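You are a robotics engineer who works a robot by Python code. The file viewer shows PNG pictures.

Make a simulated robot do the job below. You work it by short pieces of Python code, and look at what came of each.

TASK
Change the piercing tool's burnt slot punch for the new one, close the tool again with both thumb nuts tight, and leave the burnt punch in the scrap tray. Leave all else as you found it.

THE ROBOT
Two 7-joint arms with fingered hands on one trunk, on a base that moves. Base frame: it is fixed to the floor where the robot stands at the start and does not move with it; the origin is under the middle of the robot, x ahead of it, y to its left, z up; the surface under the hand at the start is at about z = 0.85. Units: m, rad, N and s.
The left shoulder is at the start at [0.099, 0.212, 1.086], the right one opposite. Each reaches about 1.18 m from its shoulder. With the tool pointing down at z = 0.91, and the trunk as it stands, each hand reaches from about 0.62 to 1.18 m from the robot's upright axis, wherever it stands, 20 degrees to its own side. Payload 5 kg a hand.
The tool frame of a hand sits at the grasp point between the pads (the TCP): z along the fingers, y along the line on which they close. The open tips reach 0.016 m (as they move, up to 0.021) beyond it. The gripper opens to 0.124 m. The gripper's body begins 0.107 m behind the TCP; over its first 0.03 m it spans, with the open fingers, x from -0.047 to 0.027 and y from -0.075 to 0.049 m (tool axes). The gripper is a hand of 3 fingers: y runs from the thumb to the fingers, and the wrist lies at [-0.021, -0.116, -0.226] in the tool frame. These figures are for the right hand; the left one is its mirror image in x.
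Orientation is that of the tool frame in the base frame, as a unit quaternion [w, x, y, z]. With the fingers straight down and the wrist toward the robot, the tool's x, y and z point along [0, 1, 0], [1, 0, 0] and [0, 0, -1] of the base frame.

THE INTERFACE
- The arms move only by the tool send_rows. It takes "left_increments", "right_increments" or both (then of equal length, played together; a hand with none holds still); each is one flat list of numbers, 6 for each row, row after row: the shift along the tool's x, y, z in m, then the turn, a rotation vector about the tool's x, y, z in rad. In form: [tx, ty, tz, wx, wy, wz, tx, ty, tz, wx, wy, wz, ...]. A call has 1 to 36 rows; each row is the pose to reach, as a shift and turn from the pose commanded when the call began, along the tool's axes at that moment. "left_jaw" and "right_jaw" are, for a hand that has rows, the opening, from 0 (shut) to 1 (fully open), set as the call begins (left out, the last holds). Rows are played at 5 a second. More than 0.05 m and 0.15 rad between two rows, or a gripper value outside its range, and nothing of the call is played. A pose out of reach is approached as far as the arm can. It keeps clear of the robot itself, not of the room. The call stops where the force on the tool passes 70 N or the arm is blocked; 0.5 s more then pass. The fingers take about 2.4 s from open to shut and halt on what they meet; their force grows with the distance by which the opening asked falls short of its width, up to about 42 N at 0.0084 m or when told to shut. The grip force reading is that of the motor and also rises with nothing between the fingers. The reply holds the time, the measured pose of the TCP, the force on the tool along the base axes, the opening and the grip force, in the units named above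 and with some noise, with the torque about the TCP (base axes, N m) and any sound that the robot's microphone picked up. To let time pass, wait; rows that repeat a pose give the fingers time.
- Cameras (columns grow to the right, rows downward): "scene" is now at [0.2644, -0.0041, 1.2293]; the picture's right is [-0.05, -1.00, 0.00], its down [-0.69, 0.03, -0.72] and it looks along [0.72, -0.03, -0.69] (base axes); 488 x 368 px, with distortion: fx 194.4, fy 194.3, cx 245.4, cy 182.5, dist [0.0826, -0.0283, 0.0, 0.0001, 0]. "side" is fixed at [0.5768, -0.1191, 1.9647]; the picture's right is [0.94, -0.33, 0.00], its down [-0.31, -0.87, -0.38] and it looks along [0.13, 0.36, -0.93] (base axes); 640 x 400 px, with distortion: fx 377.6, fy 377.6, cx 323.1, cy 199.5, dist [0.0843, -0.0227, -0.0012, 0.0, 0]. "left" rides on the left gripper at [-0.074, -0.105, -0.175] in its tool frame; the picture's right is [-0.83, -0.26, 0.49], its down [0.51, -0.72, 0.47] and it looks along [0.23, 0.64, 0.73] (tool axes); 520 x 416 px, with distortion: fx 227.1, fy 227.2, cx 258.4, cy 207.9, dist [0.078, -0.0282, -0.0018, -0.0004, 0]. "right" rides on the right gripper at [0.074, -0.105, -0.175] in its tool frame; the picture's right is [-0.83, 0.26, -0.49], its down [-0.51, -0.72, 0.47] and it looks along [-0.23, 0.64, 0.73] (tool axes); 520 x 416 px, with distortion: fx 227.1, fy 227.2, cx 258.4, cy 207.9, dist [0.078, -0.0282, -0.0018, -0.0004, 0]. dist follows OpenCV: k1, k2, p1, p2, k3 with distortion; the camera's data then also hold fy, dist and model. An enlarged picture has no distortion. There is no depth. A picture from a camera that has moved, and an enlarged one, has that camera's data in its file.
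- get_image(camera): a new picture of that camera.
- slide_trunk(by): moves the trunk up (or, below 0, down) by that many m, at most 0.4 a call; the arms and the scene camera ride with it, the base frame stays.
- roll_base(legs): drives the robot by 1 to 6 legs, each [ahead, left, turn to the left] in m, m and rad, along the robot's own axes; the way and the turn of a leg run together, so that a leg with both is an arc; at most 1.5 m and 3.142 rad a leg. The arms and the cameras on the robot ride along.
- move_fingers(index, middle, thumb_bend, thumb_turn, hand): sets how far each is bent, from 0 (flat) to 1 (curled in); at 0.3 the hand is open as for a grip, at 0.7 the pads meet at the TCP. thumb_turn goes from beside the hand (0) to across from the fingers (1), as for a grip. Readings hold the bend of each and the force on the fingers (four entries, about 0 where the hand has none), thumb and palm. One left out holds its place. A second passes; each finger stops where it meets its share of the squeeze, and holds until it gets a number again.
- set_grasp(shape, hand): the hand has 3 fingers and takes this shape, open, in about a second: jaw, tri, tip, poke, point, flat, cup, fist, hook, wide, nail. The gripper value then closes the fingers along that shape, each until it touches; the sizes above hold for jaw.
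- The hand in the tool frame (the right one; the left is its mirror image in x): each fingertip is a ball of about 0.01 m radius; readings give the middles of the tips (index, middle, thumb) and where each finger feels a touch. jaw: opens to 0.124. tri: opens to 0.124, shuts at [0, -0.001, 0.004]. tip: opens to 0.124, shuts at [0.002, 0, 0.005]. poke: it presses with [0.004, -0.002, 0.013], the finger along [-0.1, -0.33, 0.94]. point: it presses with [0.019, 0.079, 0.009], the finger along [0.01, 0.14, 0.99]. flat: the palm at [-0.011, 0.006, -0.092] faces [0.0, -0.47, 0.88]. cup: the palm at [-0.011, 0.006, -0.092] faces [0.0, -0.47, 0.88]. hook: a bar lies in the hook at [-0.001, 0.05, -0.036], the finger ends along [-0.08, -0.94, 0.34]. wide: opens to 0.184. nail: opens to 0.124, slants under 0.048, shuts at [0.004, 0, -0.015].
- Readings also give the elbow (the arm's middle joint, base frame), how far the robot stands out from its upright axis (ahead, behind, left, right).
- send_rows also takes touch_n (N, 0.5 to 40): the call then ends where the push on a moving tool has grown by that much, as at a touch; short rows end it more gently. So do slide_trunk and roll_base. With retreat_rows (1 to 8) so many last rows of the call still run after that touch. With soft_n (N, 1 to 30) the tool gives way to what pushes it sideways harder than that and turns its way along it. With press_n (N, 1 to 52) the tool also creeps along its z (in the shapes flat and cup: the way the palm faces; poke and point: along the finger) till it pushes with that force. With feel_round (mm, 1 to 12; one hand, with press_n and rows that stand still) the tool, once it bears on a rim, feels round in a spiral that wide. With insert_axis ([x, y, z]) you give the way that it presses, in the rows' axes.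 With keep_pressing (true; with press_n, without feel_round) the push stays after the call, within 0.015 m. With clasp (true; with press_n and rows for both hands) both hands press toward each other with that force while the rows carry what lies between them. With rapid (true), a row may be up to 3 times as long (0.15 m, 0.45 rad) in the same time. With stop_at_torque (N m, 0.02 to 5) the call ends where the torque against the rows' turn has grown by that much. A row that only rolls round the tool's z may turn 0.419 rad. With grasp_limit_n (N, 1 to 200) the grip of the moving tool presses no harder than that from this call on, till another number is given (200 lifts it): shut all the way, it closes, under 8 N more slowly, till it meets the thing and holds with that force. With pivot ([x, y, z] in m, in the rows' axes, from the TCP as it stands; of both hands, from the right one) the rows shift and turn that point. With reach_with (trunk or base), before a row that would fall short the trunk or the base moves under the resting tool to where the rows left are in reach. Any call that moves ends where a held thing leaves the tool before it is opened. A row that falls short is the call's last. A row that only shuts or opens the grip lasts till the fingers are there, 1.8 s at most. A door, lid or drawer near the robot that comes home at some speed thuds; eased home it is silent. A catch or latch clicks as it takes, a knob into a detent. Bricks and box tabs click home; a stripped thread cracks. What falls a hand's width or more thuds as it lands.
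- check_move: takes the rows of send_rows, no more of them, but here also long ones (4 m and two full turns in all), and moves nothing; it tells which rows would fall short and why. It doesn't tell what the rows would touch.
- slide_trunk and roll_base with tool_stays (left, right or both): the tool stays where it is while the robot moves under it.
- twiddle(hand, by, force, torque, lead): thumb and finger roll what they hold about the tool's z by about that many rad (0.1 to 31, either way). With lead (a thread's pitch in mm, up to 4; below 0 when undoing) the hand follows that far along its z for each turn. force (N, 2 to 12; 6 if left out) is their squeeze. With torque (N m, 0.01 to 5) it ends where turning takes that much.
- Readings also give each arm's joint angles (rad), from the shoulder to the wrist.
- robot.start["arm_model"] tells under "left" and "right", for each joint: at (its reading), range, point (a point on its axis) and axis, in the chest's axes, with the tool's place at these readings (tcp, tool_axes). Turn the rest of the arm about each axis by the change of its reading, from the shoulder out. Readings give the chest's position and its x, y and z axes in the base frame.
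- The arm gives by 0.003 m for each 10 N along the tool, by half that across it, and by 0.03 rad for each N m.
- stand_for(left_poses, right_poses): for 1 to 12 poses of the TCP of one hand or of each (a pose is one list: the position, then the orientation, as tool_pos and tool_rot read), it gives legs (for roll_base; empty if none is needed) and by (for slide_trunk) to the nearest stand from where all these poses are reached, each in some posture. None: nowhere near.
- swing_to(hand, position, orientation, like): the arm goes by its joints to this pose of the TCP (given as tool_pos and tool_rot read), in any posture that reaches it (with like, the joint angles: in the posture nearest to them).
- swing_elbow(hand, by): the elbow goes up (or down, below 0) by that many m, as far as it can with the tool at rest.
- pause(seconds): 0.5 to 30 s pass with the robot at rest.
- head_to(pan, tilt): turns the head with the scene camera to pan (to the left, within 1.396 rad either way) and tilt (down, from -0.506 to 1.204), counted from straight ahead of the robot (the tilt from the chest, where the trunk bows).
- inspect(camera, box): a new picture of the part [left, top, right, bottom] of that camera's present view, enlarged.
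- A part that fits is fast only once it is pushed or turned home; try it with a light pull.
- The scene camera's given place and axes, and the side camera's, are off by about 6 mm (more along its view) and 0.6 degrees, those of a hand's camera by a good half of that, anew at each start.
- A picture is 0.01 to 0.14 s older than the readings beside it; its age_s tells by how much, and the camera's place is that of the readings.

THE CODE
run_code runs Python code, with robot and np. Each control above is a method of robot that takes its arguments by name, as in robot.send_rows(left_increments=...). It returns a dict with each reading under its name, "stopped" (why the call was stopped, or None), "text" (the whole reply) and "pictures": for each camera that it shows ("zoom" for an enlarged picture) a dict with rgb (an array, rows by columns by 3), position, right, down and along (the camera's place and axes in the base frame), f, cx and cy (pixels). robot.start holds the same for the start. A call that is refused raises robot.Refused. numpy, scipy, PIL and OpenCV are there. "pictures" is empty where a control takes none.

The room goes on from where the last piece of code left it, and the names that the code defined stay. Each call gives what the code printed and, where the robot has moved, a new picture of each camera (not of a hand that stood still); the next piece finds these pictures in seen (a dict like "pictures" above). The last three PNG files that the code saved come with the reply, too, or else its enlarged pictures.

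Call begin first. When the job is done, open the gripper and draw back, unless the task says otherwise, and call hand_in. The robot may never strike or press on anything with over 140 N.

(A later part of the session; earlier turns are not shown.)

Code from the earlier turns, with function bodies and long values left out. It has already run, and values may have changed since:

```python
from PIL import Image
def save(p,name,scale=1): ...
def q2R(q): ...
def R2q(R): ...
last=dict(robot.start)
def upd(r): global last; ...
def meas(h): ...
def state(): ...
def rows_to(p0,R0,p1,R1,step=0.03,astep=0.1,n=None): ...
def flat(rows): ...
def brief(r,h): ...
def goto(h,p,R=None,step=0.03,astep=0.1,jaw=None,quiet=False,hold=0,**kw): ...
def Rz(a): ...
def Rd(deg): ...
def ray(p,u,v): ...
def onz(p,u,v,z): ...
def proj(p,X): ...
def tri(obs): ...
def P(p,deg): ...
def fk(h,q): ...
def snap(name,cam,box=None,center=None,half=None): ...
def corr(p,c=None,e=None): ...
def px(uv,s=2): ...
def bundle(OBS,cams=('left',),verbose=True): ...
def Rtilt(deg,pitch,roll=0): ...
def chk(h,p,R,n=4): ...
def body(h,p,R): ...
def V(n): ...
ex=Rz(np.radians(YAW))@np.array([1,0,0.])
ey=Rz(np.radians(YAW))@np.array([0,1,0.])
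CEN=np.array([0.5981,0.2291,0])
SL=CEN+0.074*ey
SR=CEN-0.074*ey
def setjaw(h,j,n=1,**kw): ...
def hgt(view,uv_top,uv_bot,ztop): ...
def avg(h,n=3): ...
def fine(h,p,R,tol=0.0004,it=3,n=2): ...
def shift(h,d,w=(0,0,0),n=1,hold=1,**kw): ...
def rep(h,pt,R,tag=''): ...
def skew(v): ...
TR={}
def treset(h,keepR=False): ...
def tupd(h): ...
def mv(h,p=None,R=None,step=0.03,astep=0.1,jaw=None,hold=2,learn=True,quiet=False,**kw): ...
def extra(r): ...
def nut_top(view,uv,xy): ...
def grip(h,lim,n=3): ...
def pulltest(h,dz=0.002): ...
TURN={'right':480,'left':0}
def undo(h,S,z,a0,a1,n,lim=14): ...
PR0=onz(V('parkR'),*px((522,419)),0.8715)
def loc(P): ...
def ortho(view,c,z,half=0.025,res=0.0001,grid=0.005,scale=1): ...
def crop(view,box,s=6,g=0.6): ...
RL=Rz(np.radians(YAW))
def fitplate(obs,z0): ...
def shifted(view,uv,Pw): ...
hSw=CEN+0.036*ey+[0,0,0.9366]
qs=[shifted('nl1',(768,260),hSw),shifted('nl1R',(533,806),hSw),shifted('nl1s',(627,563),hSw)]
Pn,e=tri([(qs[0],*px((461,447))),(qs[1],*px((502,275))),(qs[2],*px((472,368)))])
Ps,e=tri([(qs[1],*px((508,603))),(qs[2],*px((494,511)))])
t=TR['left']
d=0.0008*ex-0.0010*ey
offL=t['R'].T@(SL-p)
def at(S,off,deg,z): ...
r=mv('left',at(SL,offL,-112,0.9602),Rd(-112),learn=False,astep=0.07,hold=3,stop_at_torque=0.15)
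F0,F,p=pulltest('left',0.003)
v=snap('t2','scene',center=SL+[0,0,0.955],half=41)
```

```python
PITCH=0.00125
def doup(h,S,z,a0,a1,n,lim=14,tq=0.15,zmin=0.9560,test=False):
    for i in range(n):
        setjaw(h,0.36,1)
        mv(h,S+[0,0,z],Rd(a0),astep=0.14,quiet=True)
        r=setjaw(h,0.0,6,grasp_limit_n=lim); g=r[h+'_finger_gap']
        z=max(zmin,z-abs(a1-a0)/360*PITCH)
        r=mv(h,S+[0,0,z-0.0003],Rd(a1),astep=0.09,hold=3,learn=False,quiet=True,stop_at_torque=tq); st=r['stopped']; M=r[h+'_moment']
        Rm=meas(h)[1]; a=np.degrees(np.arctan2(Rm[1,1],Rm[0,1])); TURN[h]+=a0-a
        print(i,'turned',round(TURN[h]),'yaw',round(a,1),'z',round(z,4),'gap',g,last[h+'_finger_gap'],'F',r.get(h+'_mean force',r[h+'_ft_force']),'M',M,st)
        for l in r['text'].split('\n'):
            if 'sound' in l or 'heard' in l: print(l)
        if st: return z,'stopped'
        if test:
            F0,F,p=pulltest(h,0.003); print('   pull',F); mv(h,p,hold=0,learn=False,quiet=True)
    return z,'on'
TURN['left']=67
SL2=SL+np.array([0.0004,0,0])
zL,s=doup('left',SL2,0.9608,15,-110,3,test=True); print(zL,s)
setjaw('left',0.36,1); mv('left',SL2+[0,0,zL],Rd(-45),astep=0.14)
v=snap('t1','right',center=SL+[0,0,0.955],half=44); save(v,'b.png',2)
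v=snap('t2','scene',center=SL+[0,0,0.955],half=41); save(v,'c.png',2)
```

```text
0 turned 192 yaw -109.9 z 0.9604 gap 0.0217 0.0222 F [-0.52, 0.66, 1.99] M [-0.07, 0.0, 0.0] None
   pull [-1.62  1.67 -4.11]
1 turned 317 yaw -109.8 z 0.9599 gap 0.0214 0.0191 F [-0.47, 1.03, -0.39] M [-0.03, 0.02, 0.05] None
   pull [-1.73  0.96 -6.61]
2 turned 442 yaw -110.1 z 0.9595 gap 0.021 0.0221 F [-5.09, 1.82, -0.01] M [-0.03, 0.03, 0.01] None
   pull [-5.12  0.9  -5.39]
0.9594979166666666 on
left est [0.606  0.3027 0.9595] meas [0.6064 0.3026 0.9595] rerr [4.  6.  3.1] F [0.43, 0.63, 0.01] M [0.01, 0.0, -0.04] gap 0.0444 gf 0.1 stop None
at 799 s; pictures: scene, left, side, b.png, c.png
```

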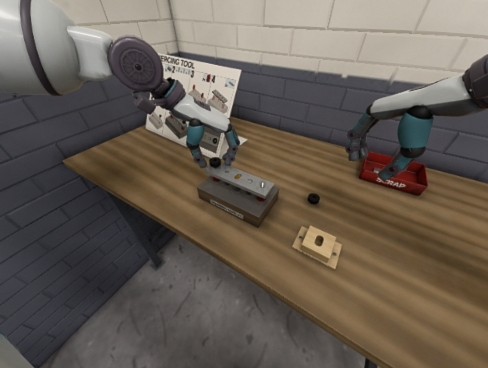

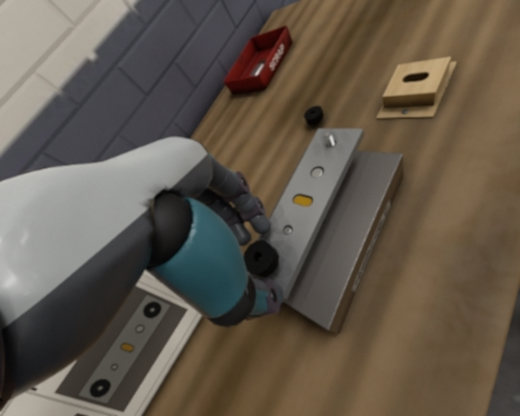

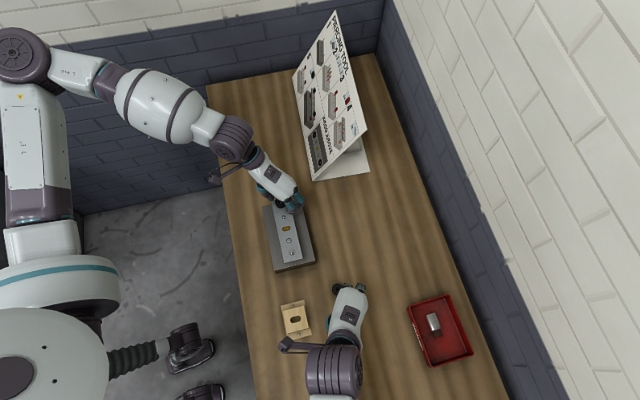

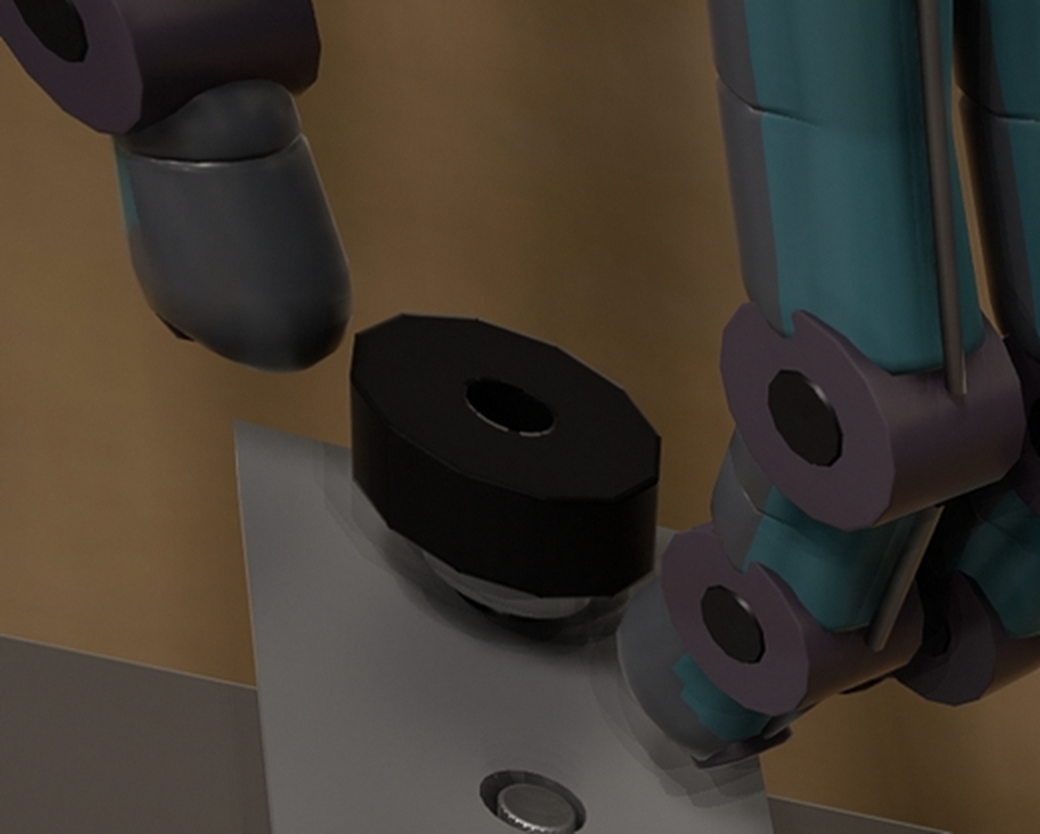

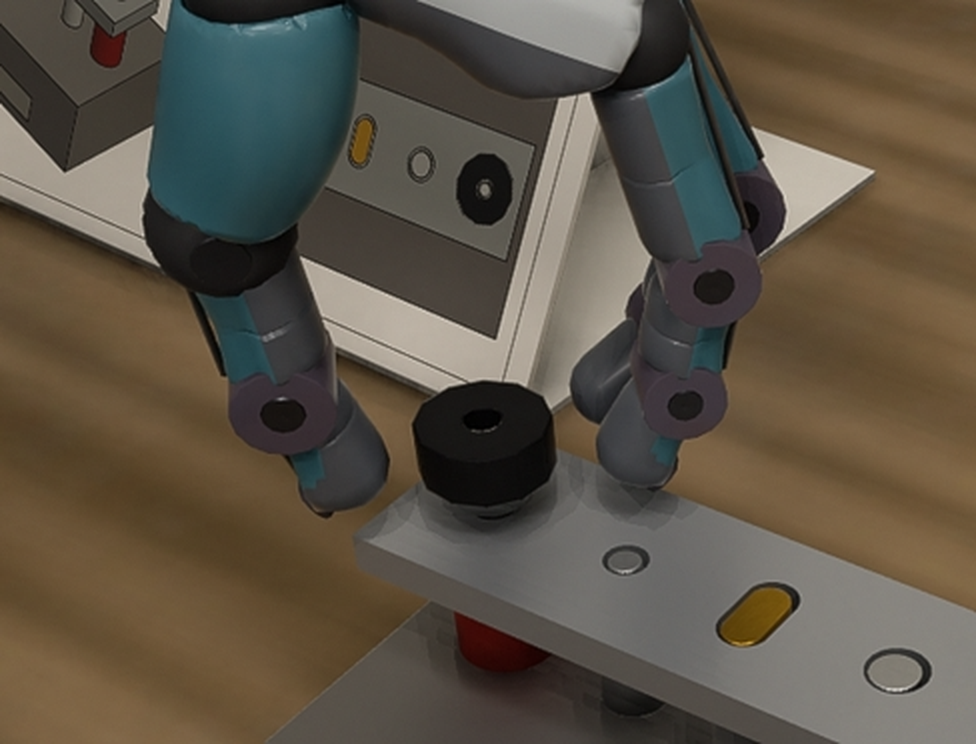

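```python
zL,s=doup('left',SL2,zL,15,-110,10,tq=0.12); print(zL,s)
v=snap('t1','right',center=SL+[0,0,0.955],half=44); save(v,'b.png',2)
v=snap('t2','scene',center=SL+[0,0,0.955],half=41); save(v,'c.png',2)
```

```text
0 turned 567 yaw -110.1 z 0.9591 gap 0.0234 0.0225 F [-3.87, -2.37, 0.17] M [-0.01, 0.03, -0.01] None
1 turned 692 yaw -110.0 z 0.9586 gap 0.0205 0.0211 F [-3.71, -0.24, 0.11] M [-0.03, -0.01, 0.02] None
2 turned 817 yaw -110.1 z 0.9582 gap 0.0222 0.0208 F [-2.55, -0.87, 2.24] M [-0.04, 0.02, 0.04] None
3 turned 942 yaw -110.0 z 0.9578 gap 0.0231 0.0213 F [-4.64, 0.78, 1.24] M [-0.04, -0.01, 0.03] None
4 turned 1067 yaw -110.0 z 0.9573 gap 0.0212 0.0211 F [-0.24, -0.35, 0.13] M [-0.01, 0.03, 0.06] None
5 turned 1192 yaw -110.0 z 0.9569 gap 0.0209 0.0185 F [-2.81, -0.84, -0.08] M [-0.03, 0.06, -0.02] None
6 turned 1317 yaw -110.0 z 0.9565 gap 0.0214 0.0206 F [-1.21, -0.46, 0.33] M [0.01, 0.03, 0.03] None
7 turned 1443 yaw -110.3 z 0.956 gap 0.0207 0.0201 F [-1.7, -2.11, 1.12] M [-0.06, 0.03, 0.08] None
8 turned 1484 yaw -26.4 z 0.956 gap 0.0211 0.0208 F [-1.7, 1.5, 0.9] M [0.05, 0.0, 0.1] stopped in row 9 (left hand): the torque grew by the amount asked; the commanded pose is now the measured one
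0.956 stopped
at 914 s; pictures: scene, left, side, b.png, c.png
```

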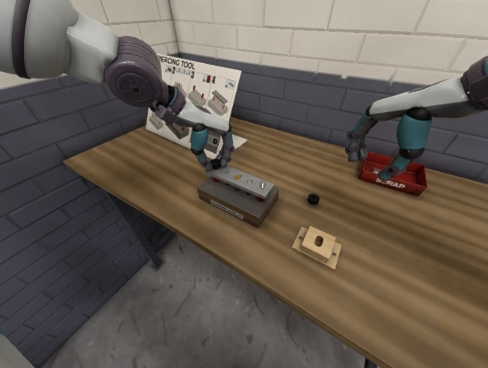

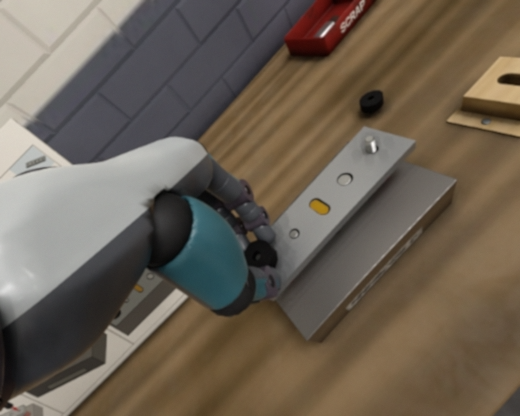

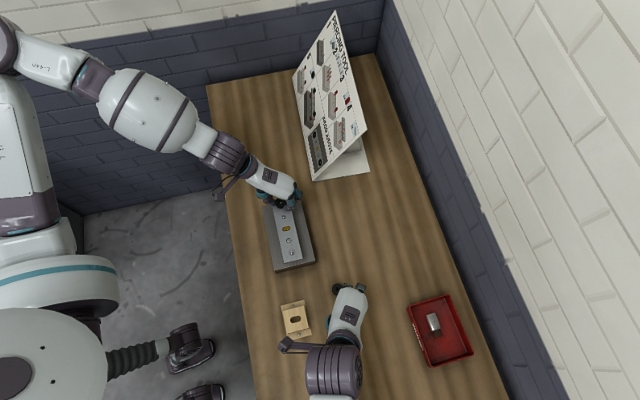

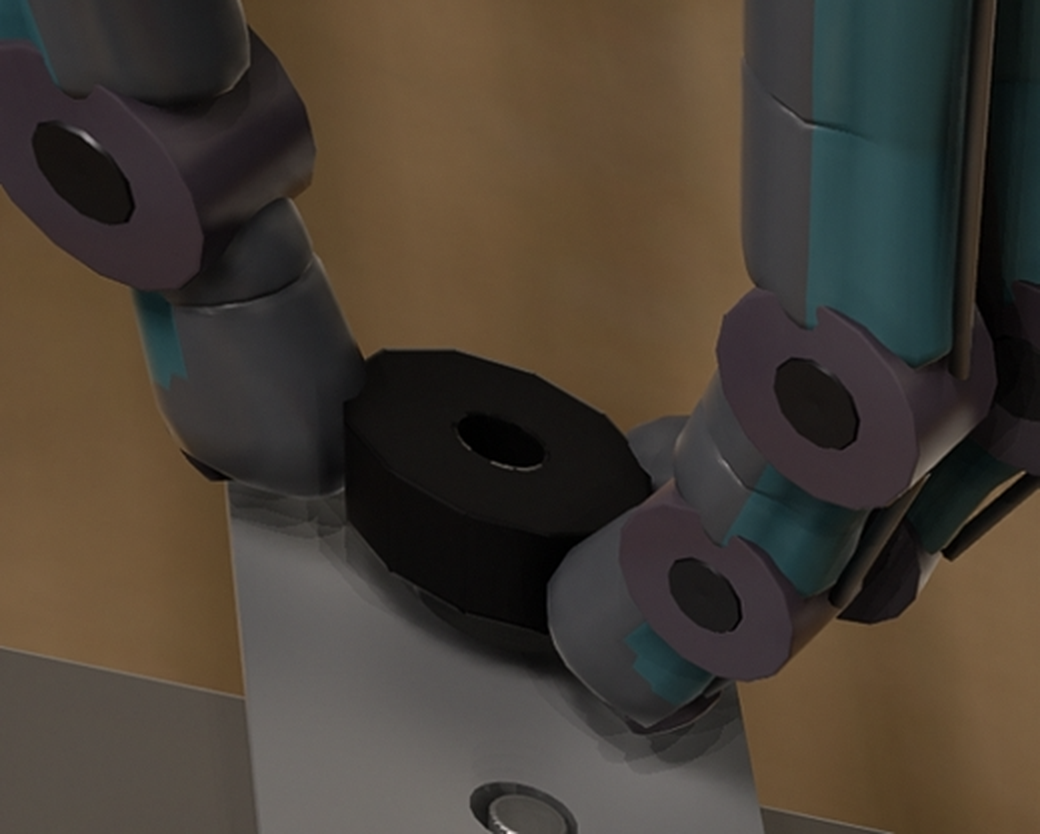

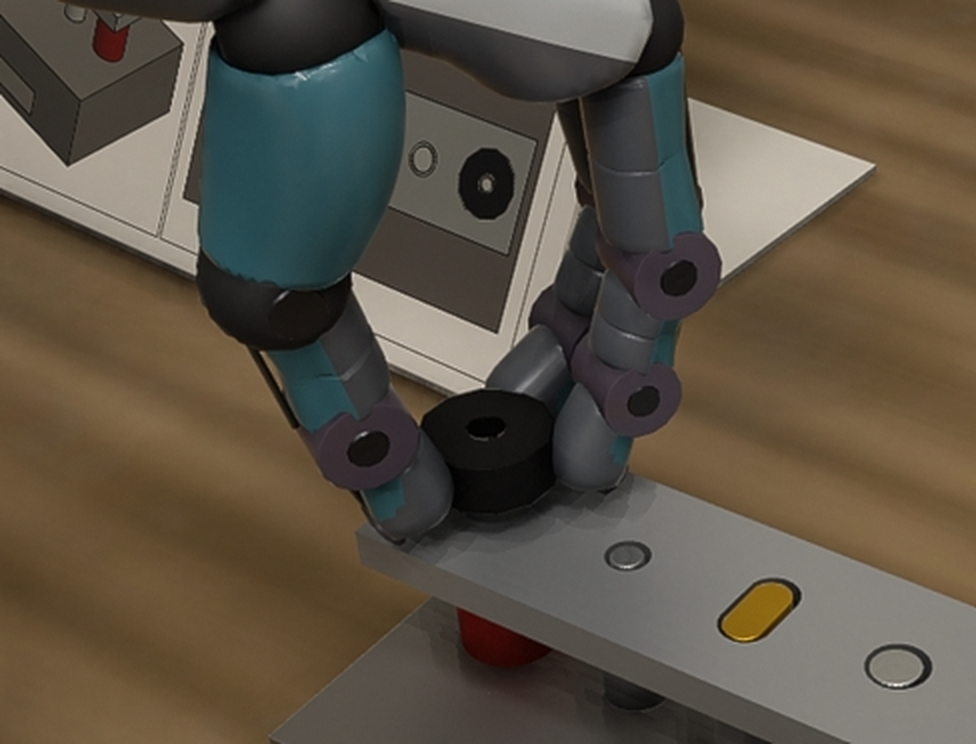

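```python
setjaw('left',0.38,2); treset('left')
p=TR['left']['p'].copy(); p[2]=1.02; mv('left',p,step=0.01)
mv('left',[0.58,0.42,1.02],Rd(-50))
state(); tupd('right')
PRn=np.array([PR0[0],PR0[1],0])
mv('right',PRn+[0,0,1.0],Rd(45),jaw=0.38)
for z in [0.95,0.92,0.905]: mv('right',PRn+[0,0,z],Rd(45),step=0.02)
v=snap('nr','right',center=PRn+[0,0,0.865],half=50); save(v,'b.png',2)
Image.fromarray(ortho('nr',PRn,0.8715)).save('c.png')
```

```text
left est [0.6059 0.3037 1.0208] meas [0.6054 0.3042 1.0215] rerr [ 2.8 -0.6  0. ] F [-0.47, -0.37, 0.09] M [-0.01, 0.0, -0.01] gap 0.0475 gf 0.0 stop None
left est [0.5793 0.4198 1.0192] meas [0.5785 0.4193 1.0184] rerr [-3.8 -1.4 -2.1] F [-0.45, 0.5, 0.22] M [0.03, 0.02, 0.0] gap 0.0476 gf 0.0 stop None
right est [0.6801 0.0302 1.0005] meas [0.6792 0.0297 1.0017] rerr [ 3.7 -1.5 -0.5] F [0.63, 0.81, -0.17] M [0.01, -0.04, -0.01] gap 0.0485 gf 0.0 stop None
right est [0.6803 0.0302 0.9499] meas [0.6799 0.0298 0.9496] rerr [ 1.8 -0.8  3.2] F [-0.03, 0.44, -0.57] M [0.01, 0.01, 0.03] gap 0.0485 gf 0.0 stop None
right est [0.6806 0.0304 0.9197] meas [0.6812 0.0302 0.9185] rerr [2.6 1.1 1.4] F [0.08, -0.1, -0.24] M [-0.04, 0.0, -0.04] gap 0.0485 gf 0.1 stop None
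right est [0.6807 0.0302 0.905 ] meas [0.6817 0.0294 0.9048] rerr [ 3.7 -1.5  1.4] F [-0.01, 0.11, -0.56] M [-0.04, -0.01, -0.02] gap 0.0485 gf 0.0 stop None
at 924 s; pictures: scene, right, left, side, b.png, c.png
```

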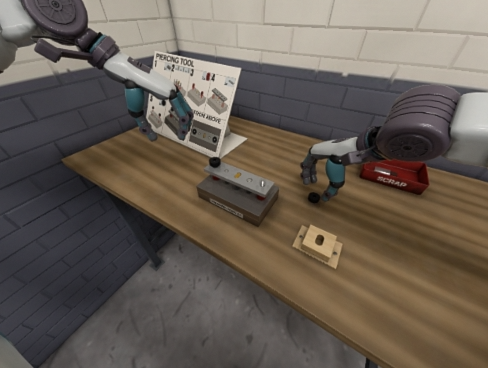

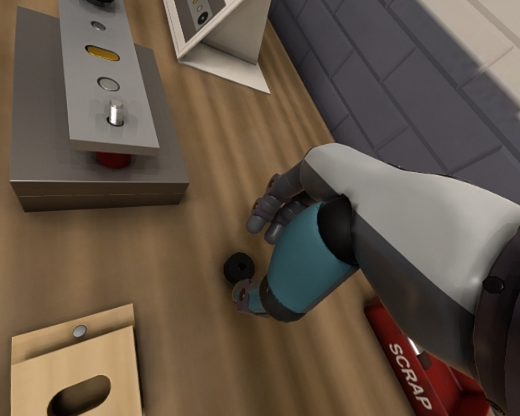

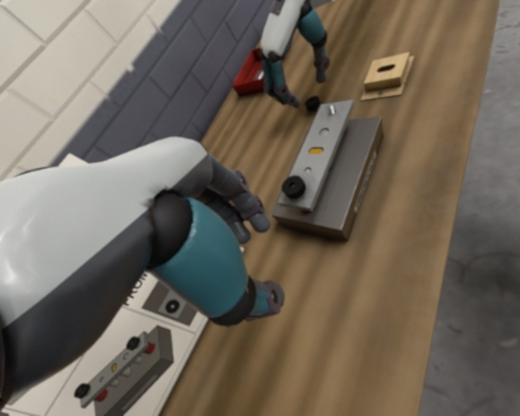

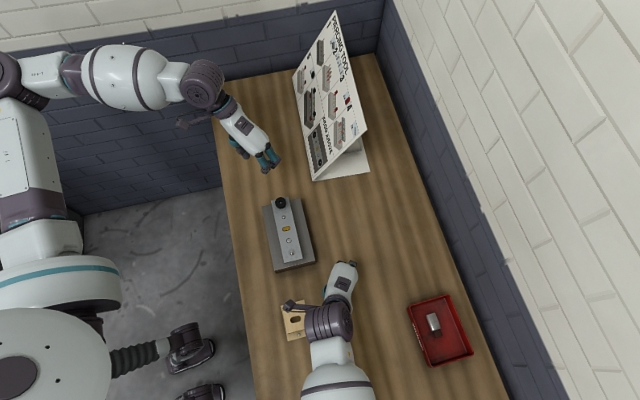

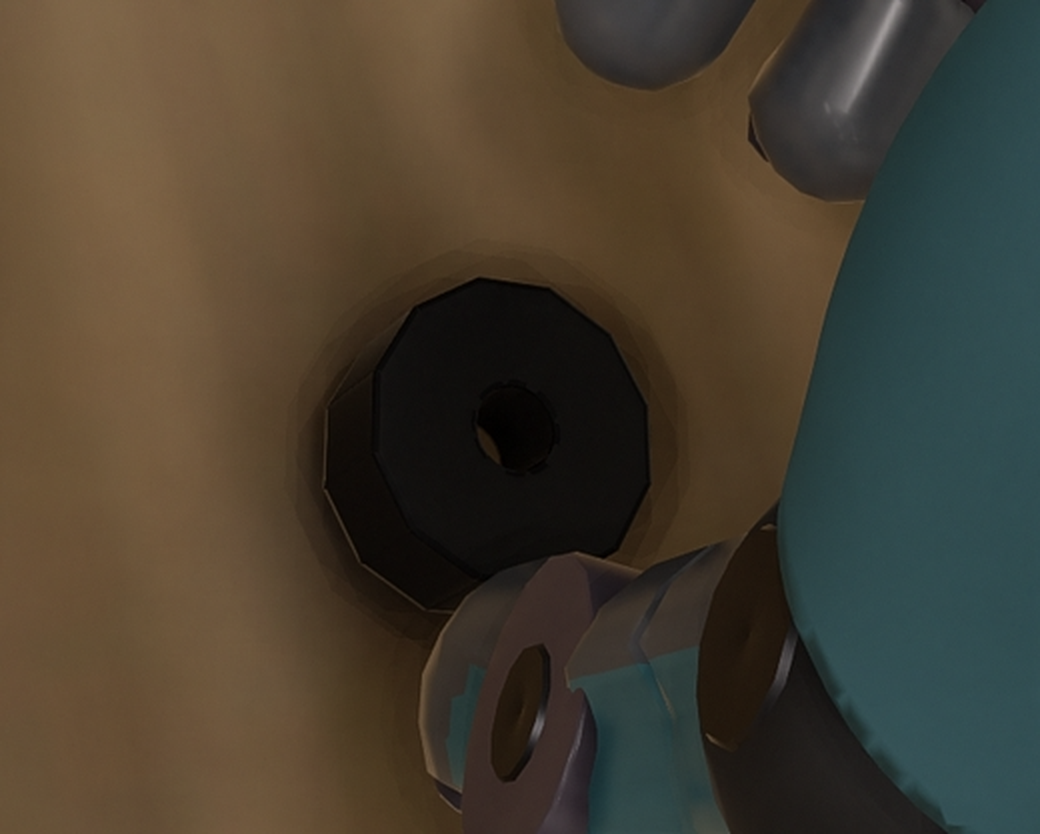

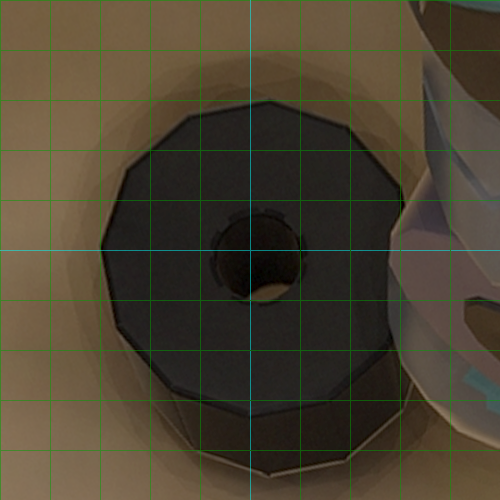

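```python
PRn=PRn-0.0005*ey-0.0005*ex
mv('right',PRn+[0,0,0.8702],Rd(45),step=0.005,touch_n=4)
grip('right',12,8); r=state(); print(r['right_mean force'],r['right_finger forces'],r['right_fingertips'],r['right_finger_gap'])
mv('right',PRn+[0,0,0.89],step=0.004,learn=False)
mv('right',PRn+[0,0,1.0],step=0.02)
mv('right',SR+[0,0,1.0],Rd(100),step=0.02)
for z in [0.99,0.982,0.976]: mv('right',SR+[0,0,z],Rd(100),step=0.004,hold=3)
print(last['right_fingertips'])
v=snap('nr1','right',box=[205,205,305,301]); save(v,'a.png',2)
v=snap('nr1L','left',center=SR+[0,0,0.955],half=44); save(v,'b.png',2)
v=snap('nr1s','scene',center=SR+[0,0,0.955],half=41); save(v,'c.png',2)
```

```text
right est [0.6799 0.0301 0.8701] meas [0.6799 0.0308 0.8698] rerr [ 3.7 -1.5  1.4] F [-0.42, 0.03, -0.03] M [-0.02, -0.01, 0.0] gap 0.0485 gf 0.0 stop None
grip gap 0.0218 gf 8.6 ff [2.6, 4.0, 0.0, 0.0, 7.0, 0.1] tips [[0.0126, 0.0177, 0.005], [-0.0126, 0.0209, 0.0051], [0.0006, -0.0224, 0.0032]] F [-0.03, -0.01, -0.05] M [-0.01, 0.0, -0.02] None
[0.1, 0.14, -0.08] [2.5, 4.0, 0.0, 0.0, 6.9, 0.1] [[0.0126, 0.0177, 0.005], [-0.0126, 0.0209, 0.0051], [0.0006, -0.0224, 0.0032]] 0.0218
right est [0.6799 0.0299 0.89  ] meas [0.679  0.0306 0.8897] rerr [ 1.6 -0.8 -0.5] F [-0.11, -0.62, -0.86] M [0.02, 0.0, 0.0] gap 0.0224 gf 11.8 stop None
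right est [0.6801 0.03   0.9998] meas [0.6807 0.0303 0.9994] rerr [ 1.6 -0.8 -0.5] F [-0.13, -0.18, -0.4] M [-0.01, -0.02, 0.03] gap 0.0225 gf 11.6 stop None
right est [0.5911 0.1564 1.0003] meas [0.5914 0.1582 1.001 ] rerr [-2.3  3.8 -2.3] F [0.15, 0.29, -0.75] M [-0.05, -0.01, -0.03] gap 0.0225 gf 11.8 stop None
right est [0.591  0.1554 0.9901] meas [0.5917 0.1551 0.9904] rerr [-2.3  3.8 -2.3] F [-0.03, -0.08, -0.91] M [0.05, -0.01, 0.02] gap 0.0225 gf 12.1 stop None
right est [0.5908 0.1553 0.9821] meas [0.5912 0.1549 0.9826] rerr [-2.3  3.8 -2.3] F [-0.06, -0.11, -0.85] M [0.02, 0.0, 0.01] gap 0.0225 gf 11.5 stop None
right est [0.5908 0.1555 0.9763] meas [0.5912 0.1554 0.9775] rerr [-2.3  3.8 -2.3] F [-0.17, 0.14, -1.0] M [0.02, 0.02, 0.0] gap 0.022 gf 11.5 stop None
[[0.0129, 0.0175, 0.0049], [-0.0133, 0.0199, 0.0045], [0.0, -0.0224, 0.0022]]
at 939 s; pictures: scene, right, side, a.png, b.png, c.png
```

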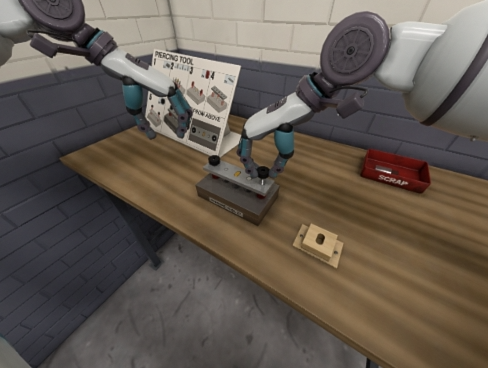

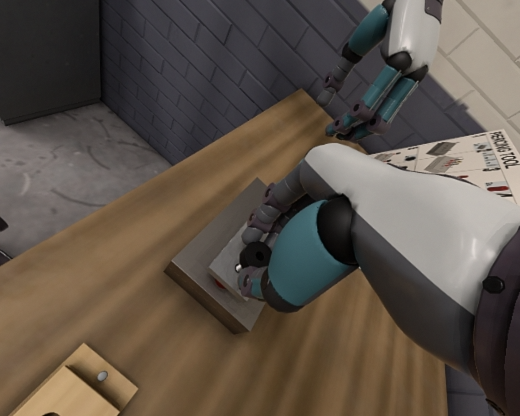

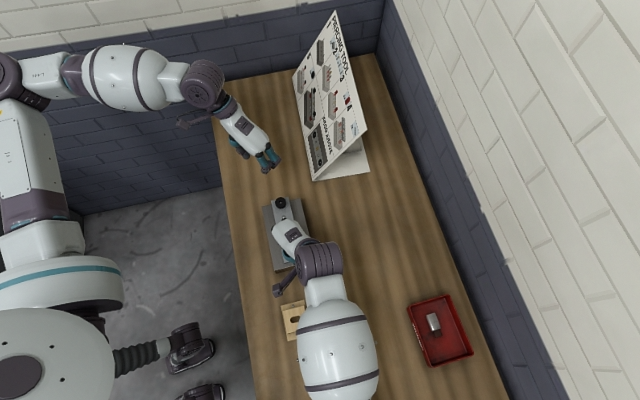

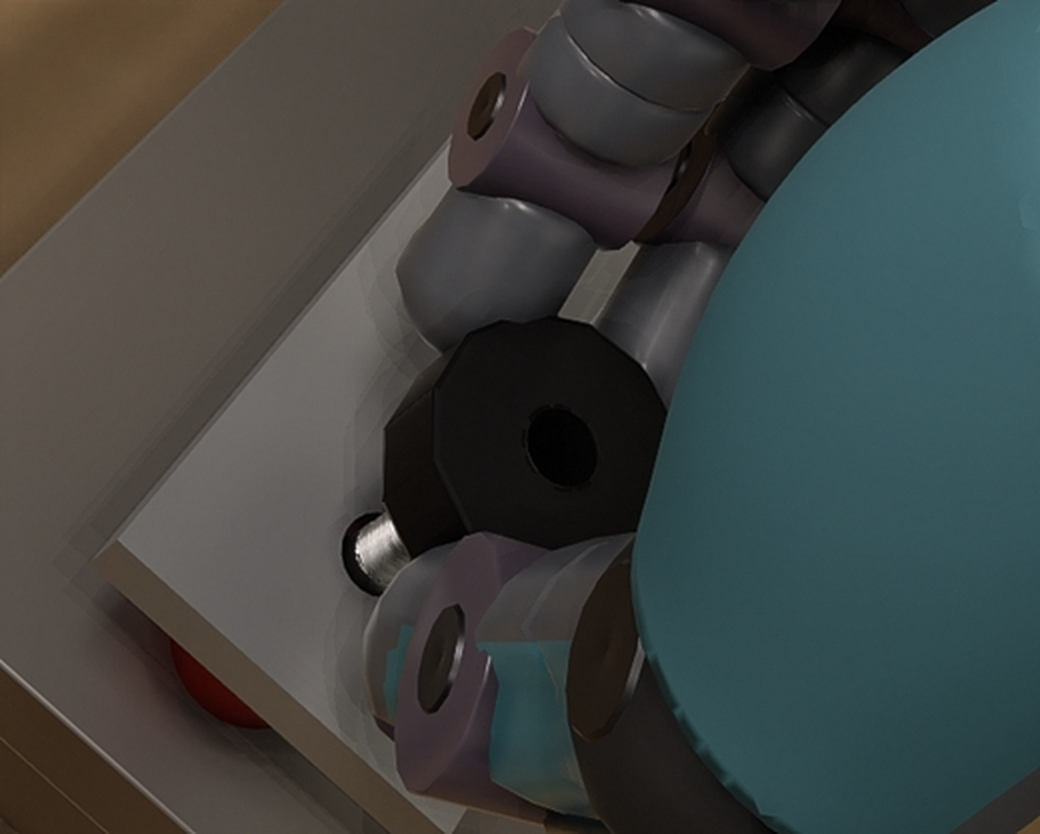

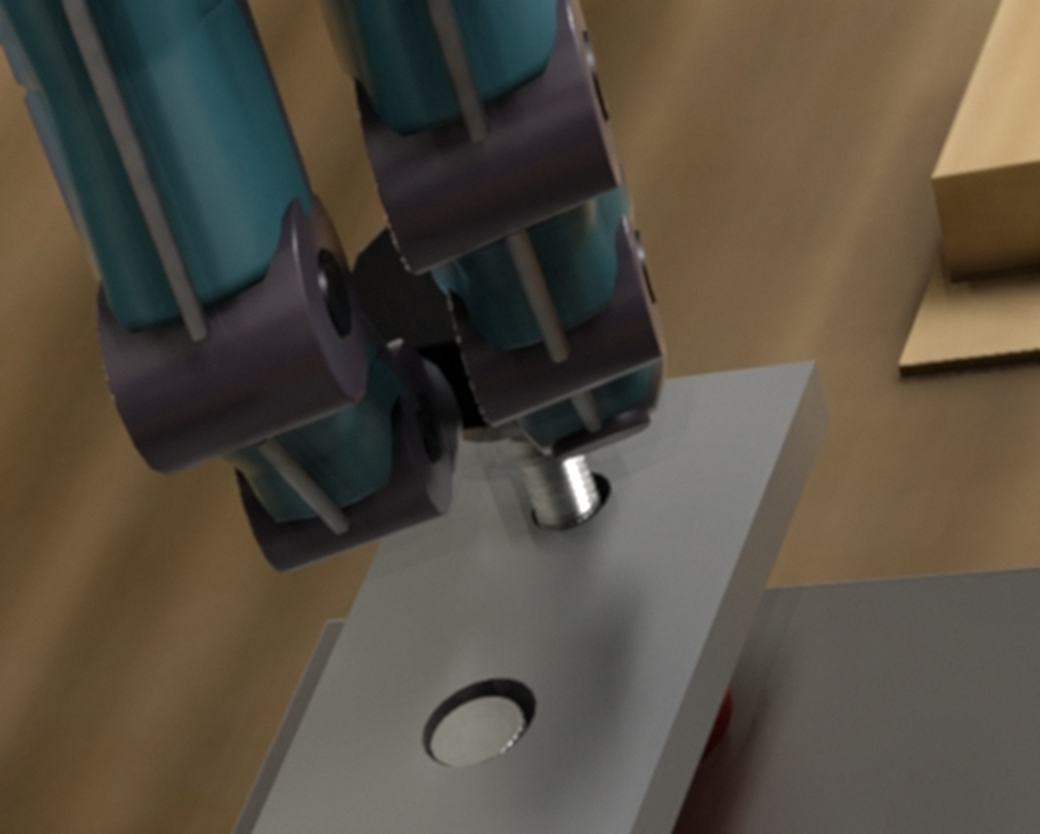

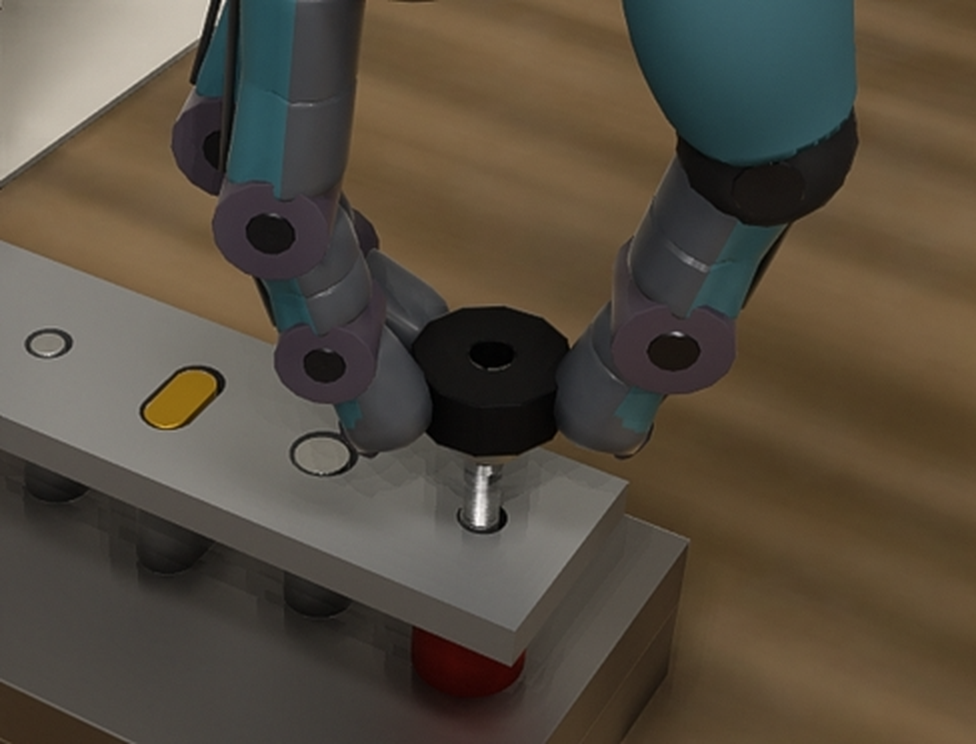

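```python
pNRw=CEN+RL@np.array([-0.026,-0.0949,0.9366])
qs=[shifted('nr1',(117,540),pNRw),shifted('nr1s',(515,629),pNRw)]
Pn,e=tri([(qs[0],*px((561,446))),(qs[1],*px((492,354)))]); print('nut top',loc(Pn),e)
print('hole',loc(onz(qs[1],*px((482,518)),0.9366)),'stud',loc(onz(qs[1],*px((481,516)),0.9366)),loc(onz(qs[0],*px((381,550)),0.9366)))
print('abs',loc(onz(V('nr1'),*px((561,446)),0.9775)),loc(onz(V('nr1'),*px((381,550)),0.9366)))
```

```text
nut top [  1.4 -72.3 977.4] [0.0004, 0.0004]
hole [ -1.4 -74.6 936.6] stud [ -1.  -74.2 936.6] [ -0.2 -73.2 936.6]
abs [  2.  -71.3 977.5] [  0.2 -72.7 936.6]
at 939 s; pictures: none, as the robot has not moved
```

```python
t=TR['right']; d=-0.0014*ex-0.0011*ey
p=t['p']+d; p[2]=0
offR=t['R'].T@(SR-p); print('off',offR)
mv('right',p+[0,0,0.975],hold=3,learn=False)
r=mv('right',p+[0,0,0.957],step=0.0006,touch_n=3,learn=False); extra(r)
r=state(); print(r['right_mean force'],r['right_moment'],r['right_tool_pos'])
v=snap('t','right',box=[205,205,305,301]); save(v,'a.png',2)
v=snap('t2','scene',center=SR+[0,0,0.955],half=41); save(v,'c.png',2)
```

```text
off [-0.0015  0.0007 -0.    ]
right est [0.5893 0.1545 0.975 ] meas [0.5902 0.1544 0.9746] rerr [-2.6  3.6 -2.2] F [-0.4, 0.15, -0.24] M [0.04, -0.02, 0.03] gap 0.022 gf 11.5 stop None
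right est [0.5885 0.1553 0.9601] meas [0.5885 0.1553 0.9601] rerr [-0.6  3.8 -2.2] F [0.7, 2.8, -1.4] M [0.11, 0.02, 0.02] gap 0.0228 gf 12.3 stop stopped in row 24 (right hand): the force on the tool changed by as much as was asked; the commanded pose now lies on the row's line, as far along as the tool got
  > right joints allow a turn about the tool's z of: [3.491, -2.793]
  > stopped in row 24 (right hand): the force on the tool changed by as much as was asked; the commanded pose now lies on the row's line, as far along as the tool got
[0.71, 2.66, -0.64] [0.09, -0.01, -0.01] [0.5885, 0.1553, 0.9601]
at 946 s; pictures: scene, right, side, a.png, c.png
```

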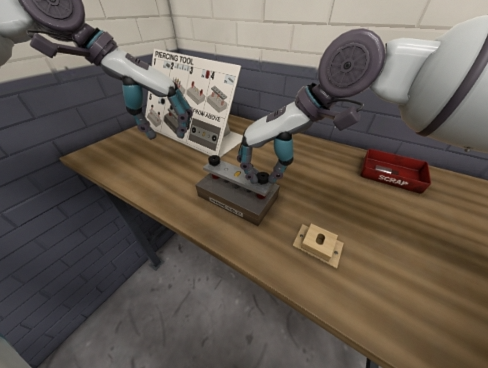

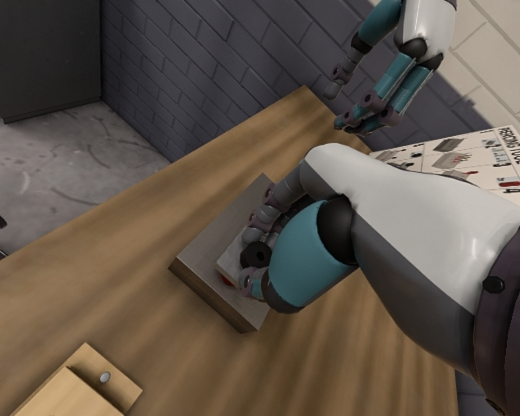

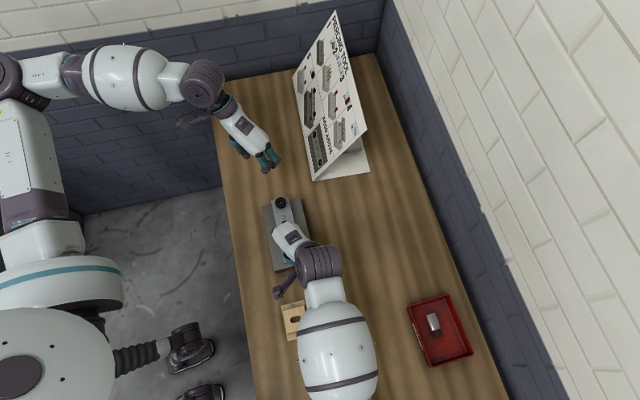

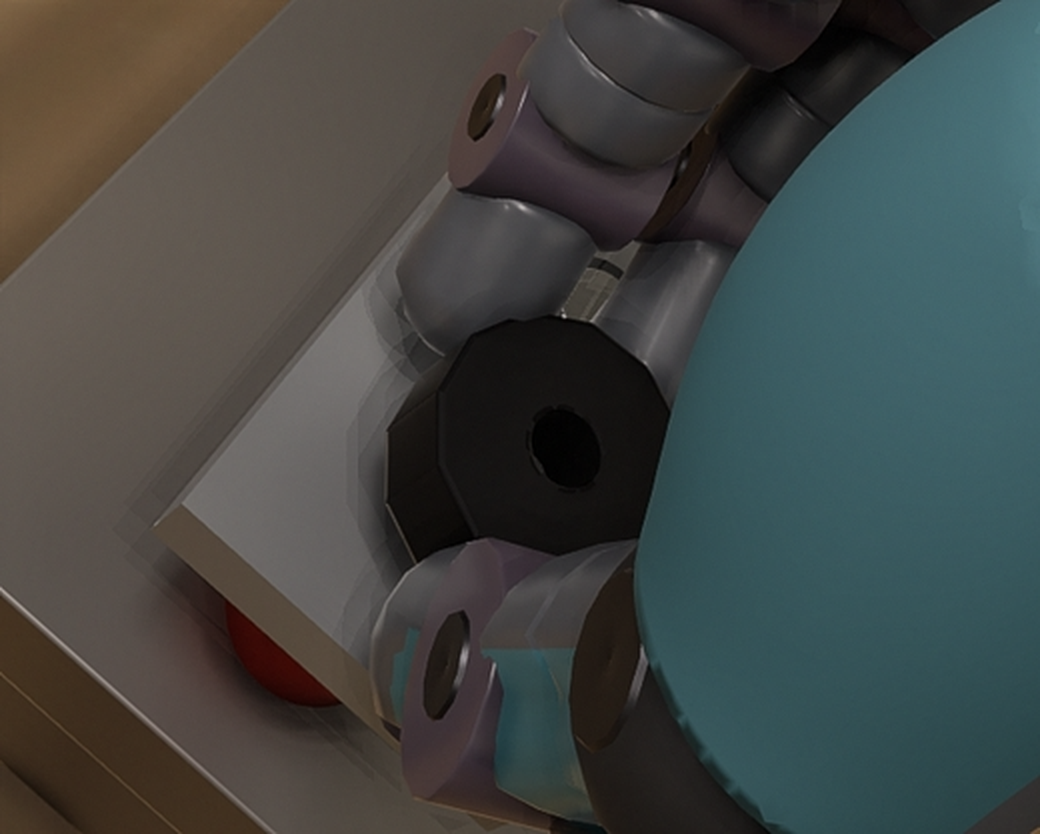

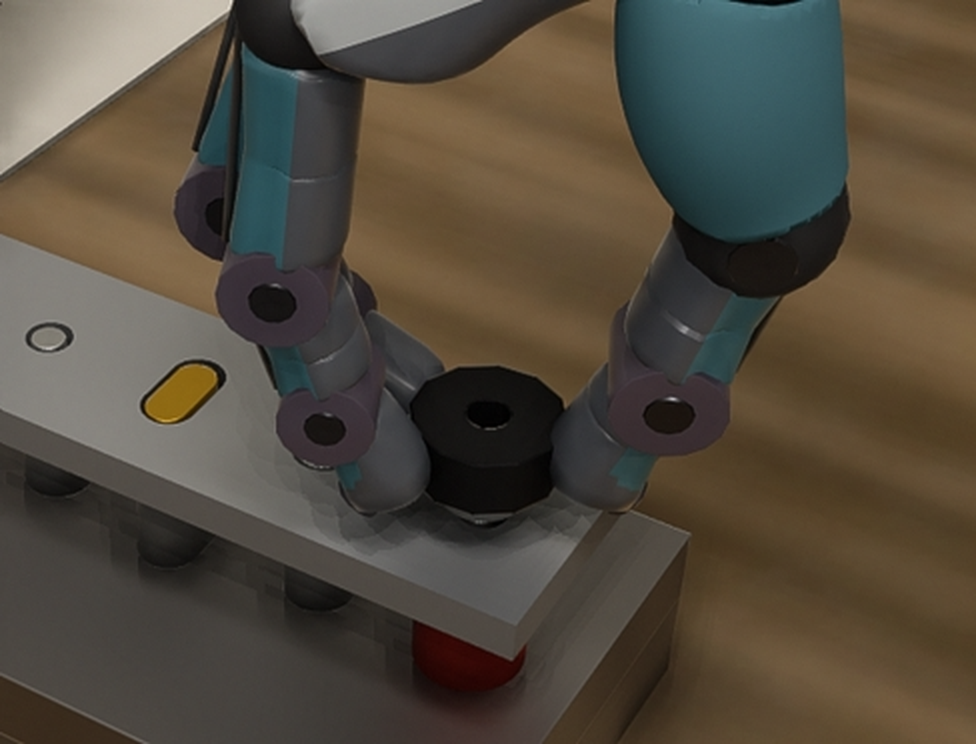

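```python
r=mv('right',at(SR,offR,100,0.9595),Rd(100),learn=False,hold=3)
r=mv('right',at(SR,offR,50,0.9593),Rd(50),learn=False,astep=0.07,hold=3,stop_at_torque=0.15)
if not r['stopped']: r=mv('right',at(SR,offR,0,0.9591),Rd(0),learn=False,astep=0.07,hold=3,stop_at_torque=0.15)
F0,F,p=pulltest('right',0.003); print(F0,F); mv('right',p,learn=False)
TURN['right']=100
zR,s=doup('right',SR,0.9605,135,0,2,test=True); print(zR,s)
setjaw('right',0.36,1); mv('right',SR+[0,0,zR],Rd(100),astep=0.14)
v=snap('t','right',box=[205,205,305,301]); save(v,'a.png',2)
v=snap('t2','scene',center=SR+[0,0,0.955],half=41); save(v,'c.png',2)
```

```text
right est [0.5893 0.1545 0.9595] meas [0.5887 0.155  0.9601] rerr [-0.5  6.  -0.3] F [-1.06, 3.93, -0.31] M [0.11, 0.0, 0.04] gap 0.0232 gf 12.3 stop None
right est [0.5891 0.1559 0.9593] meas [0.5898 0.1546 0.9599] rerr [1.4 3.8 4.7] F [-0.94, 2.65, -0.12] M [0.0, 0.04, 0.03] gap 0.024 gf 11.9 stop None
right est [0.59   0.157  0.9591] meas [0.5895 0.1558 0.9607] rerr [-2.8  2.8  5.7] F [-0.33, 0.71, 0.05] M [0.02, 0.02, 0.05] gap 0.024 gf 12.2 stop None
[-0.33  0.71  0.05] [-0.94  2.43 -4.15]
right est [0.59   0.157  0.9591] meas [0.5912 0.1562 0.9621] rerr [-2.8  2.8  5.7] F [-1.14, 2.02, 1.16] M [0.02, 0.03, 0.05] gap 0.0237 gf 11.6 stop None
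0 turned 235 yaw 0.0 z 0.96 gap 0.0222 0.0218 F [-4.41, -0.23, 1.04] M [0.01, 0.07, 0.06] None
   pull [-4.07 -0.34 -5.07]
1 turned 370 yaw -0.2 z 0.9596 gap 0.022 0.0221 F [-5.06, 0.92, 0.01] M [0.0, -0.03, 0.02] None
   pull [-5.05  0.84 -4.93]
0.9595625 on
right est [0.5909 0.155  0.9595] meas [0.5914 0.154  0.9594] rerr [ 4.2 -1.6  3.7] F [-0.16, -0.43, 0.24] M [-0.02, 0.02, 0.02] gap 0.0445 gf 0.0 stop None
at 992 s; pictures: scene, right, side, a.png, c.png
```

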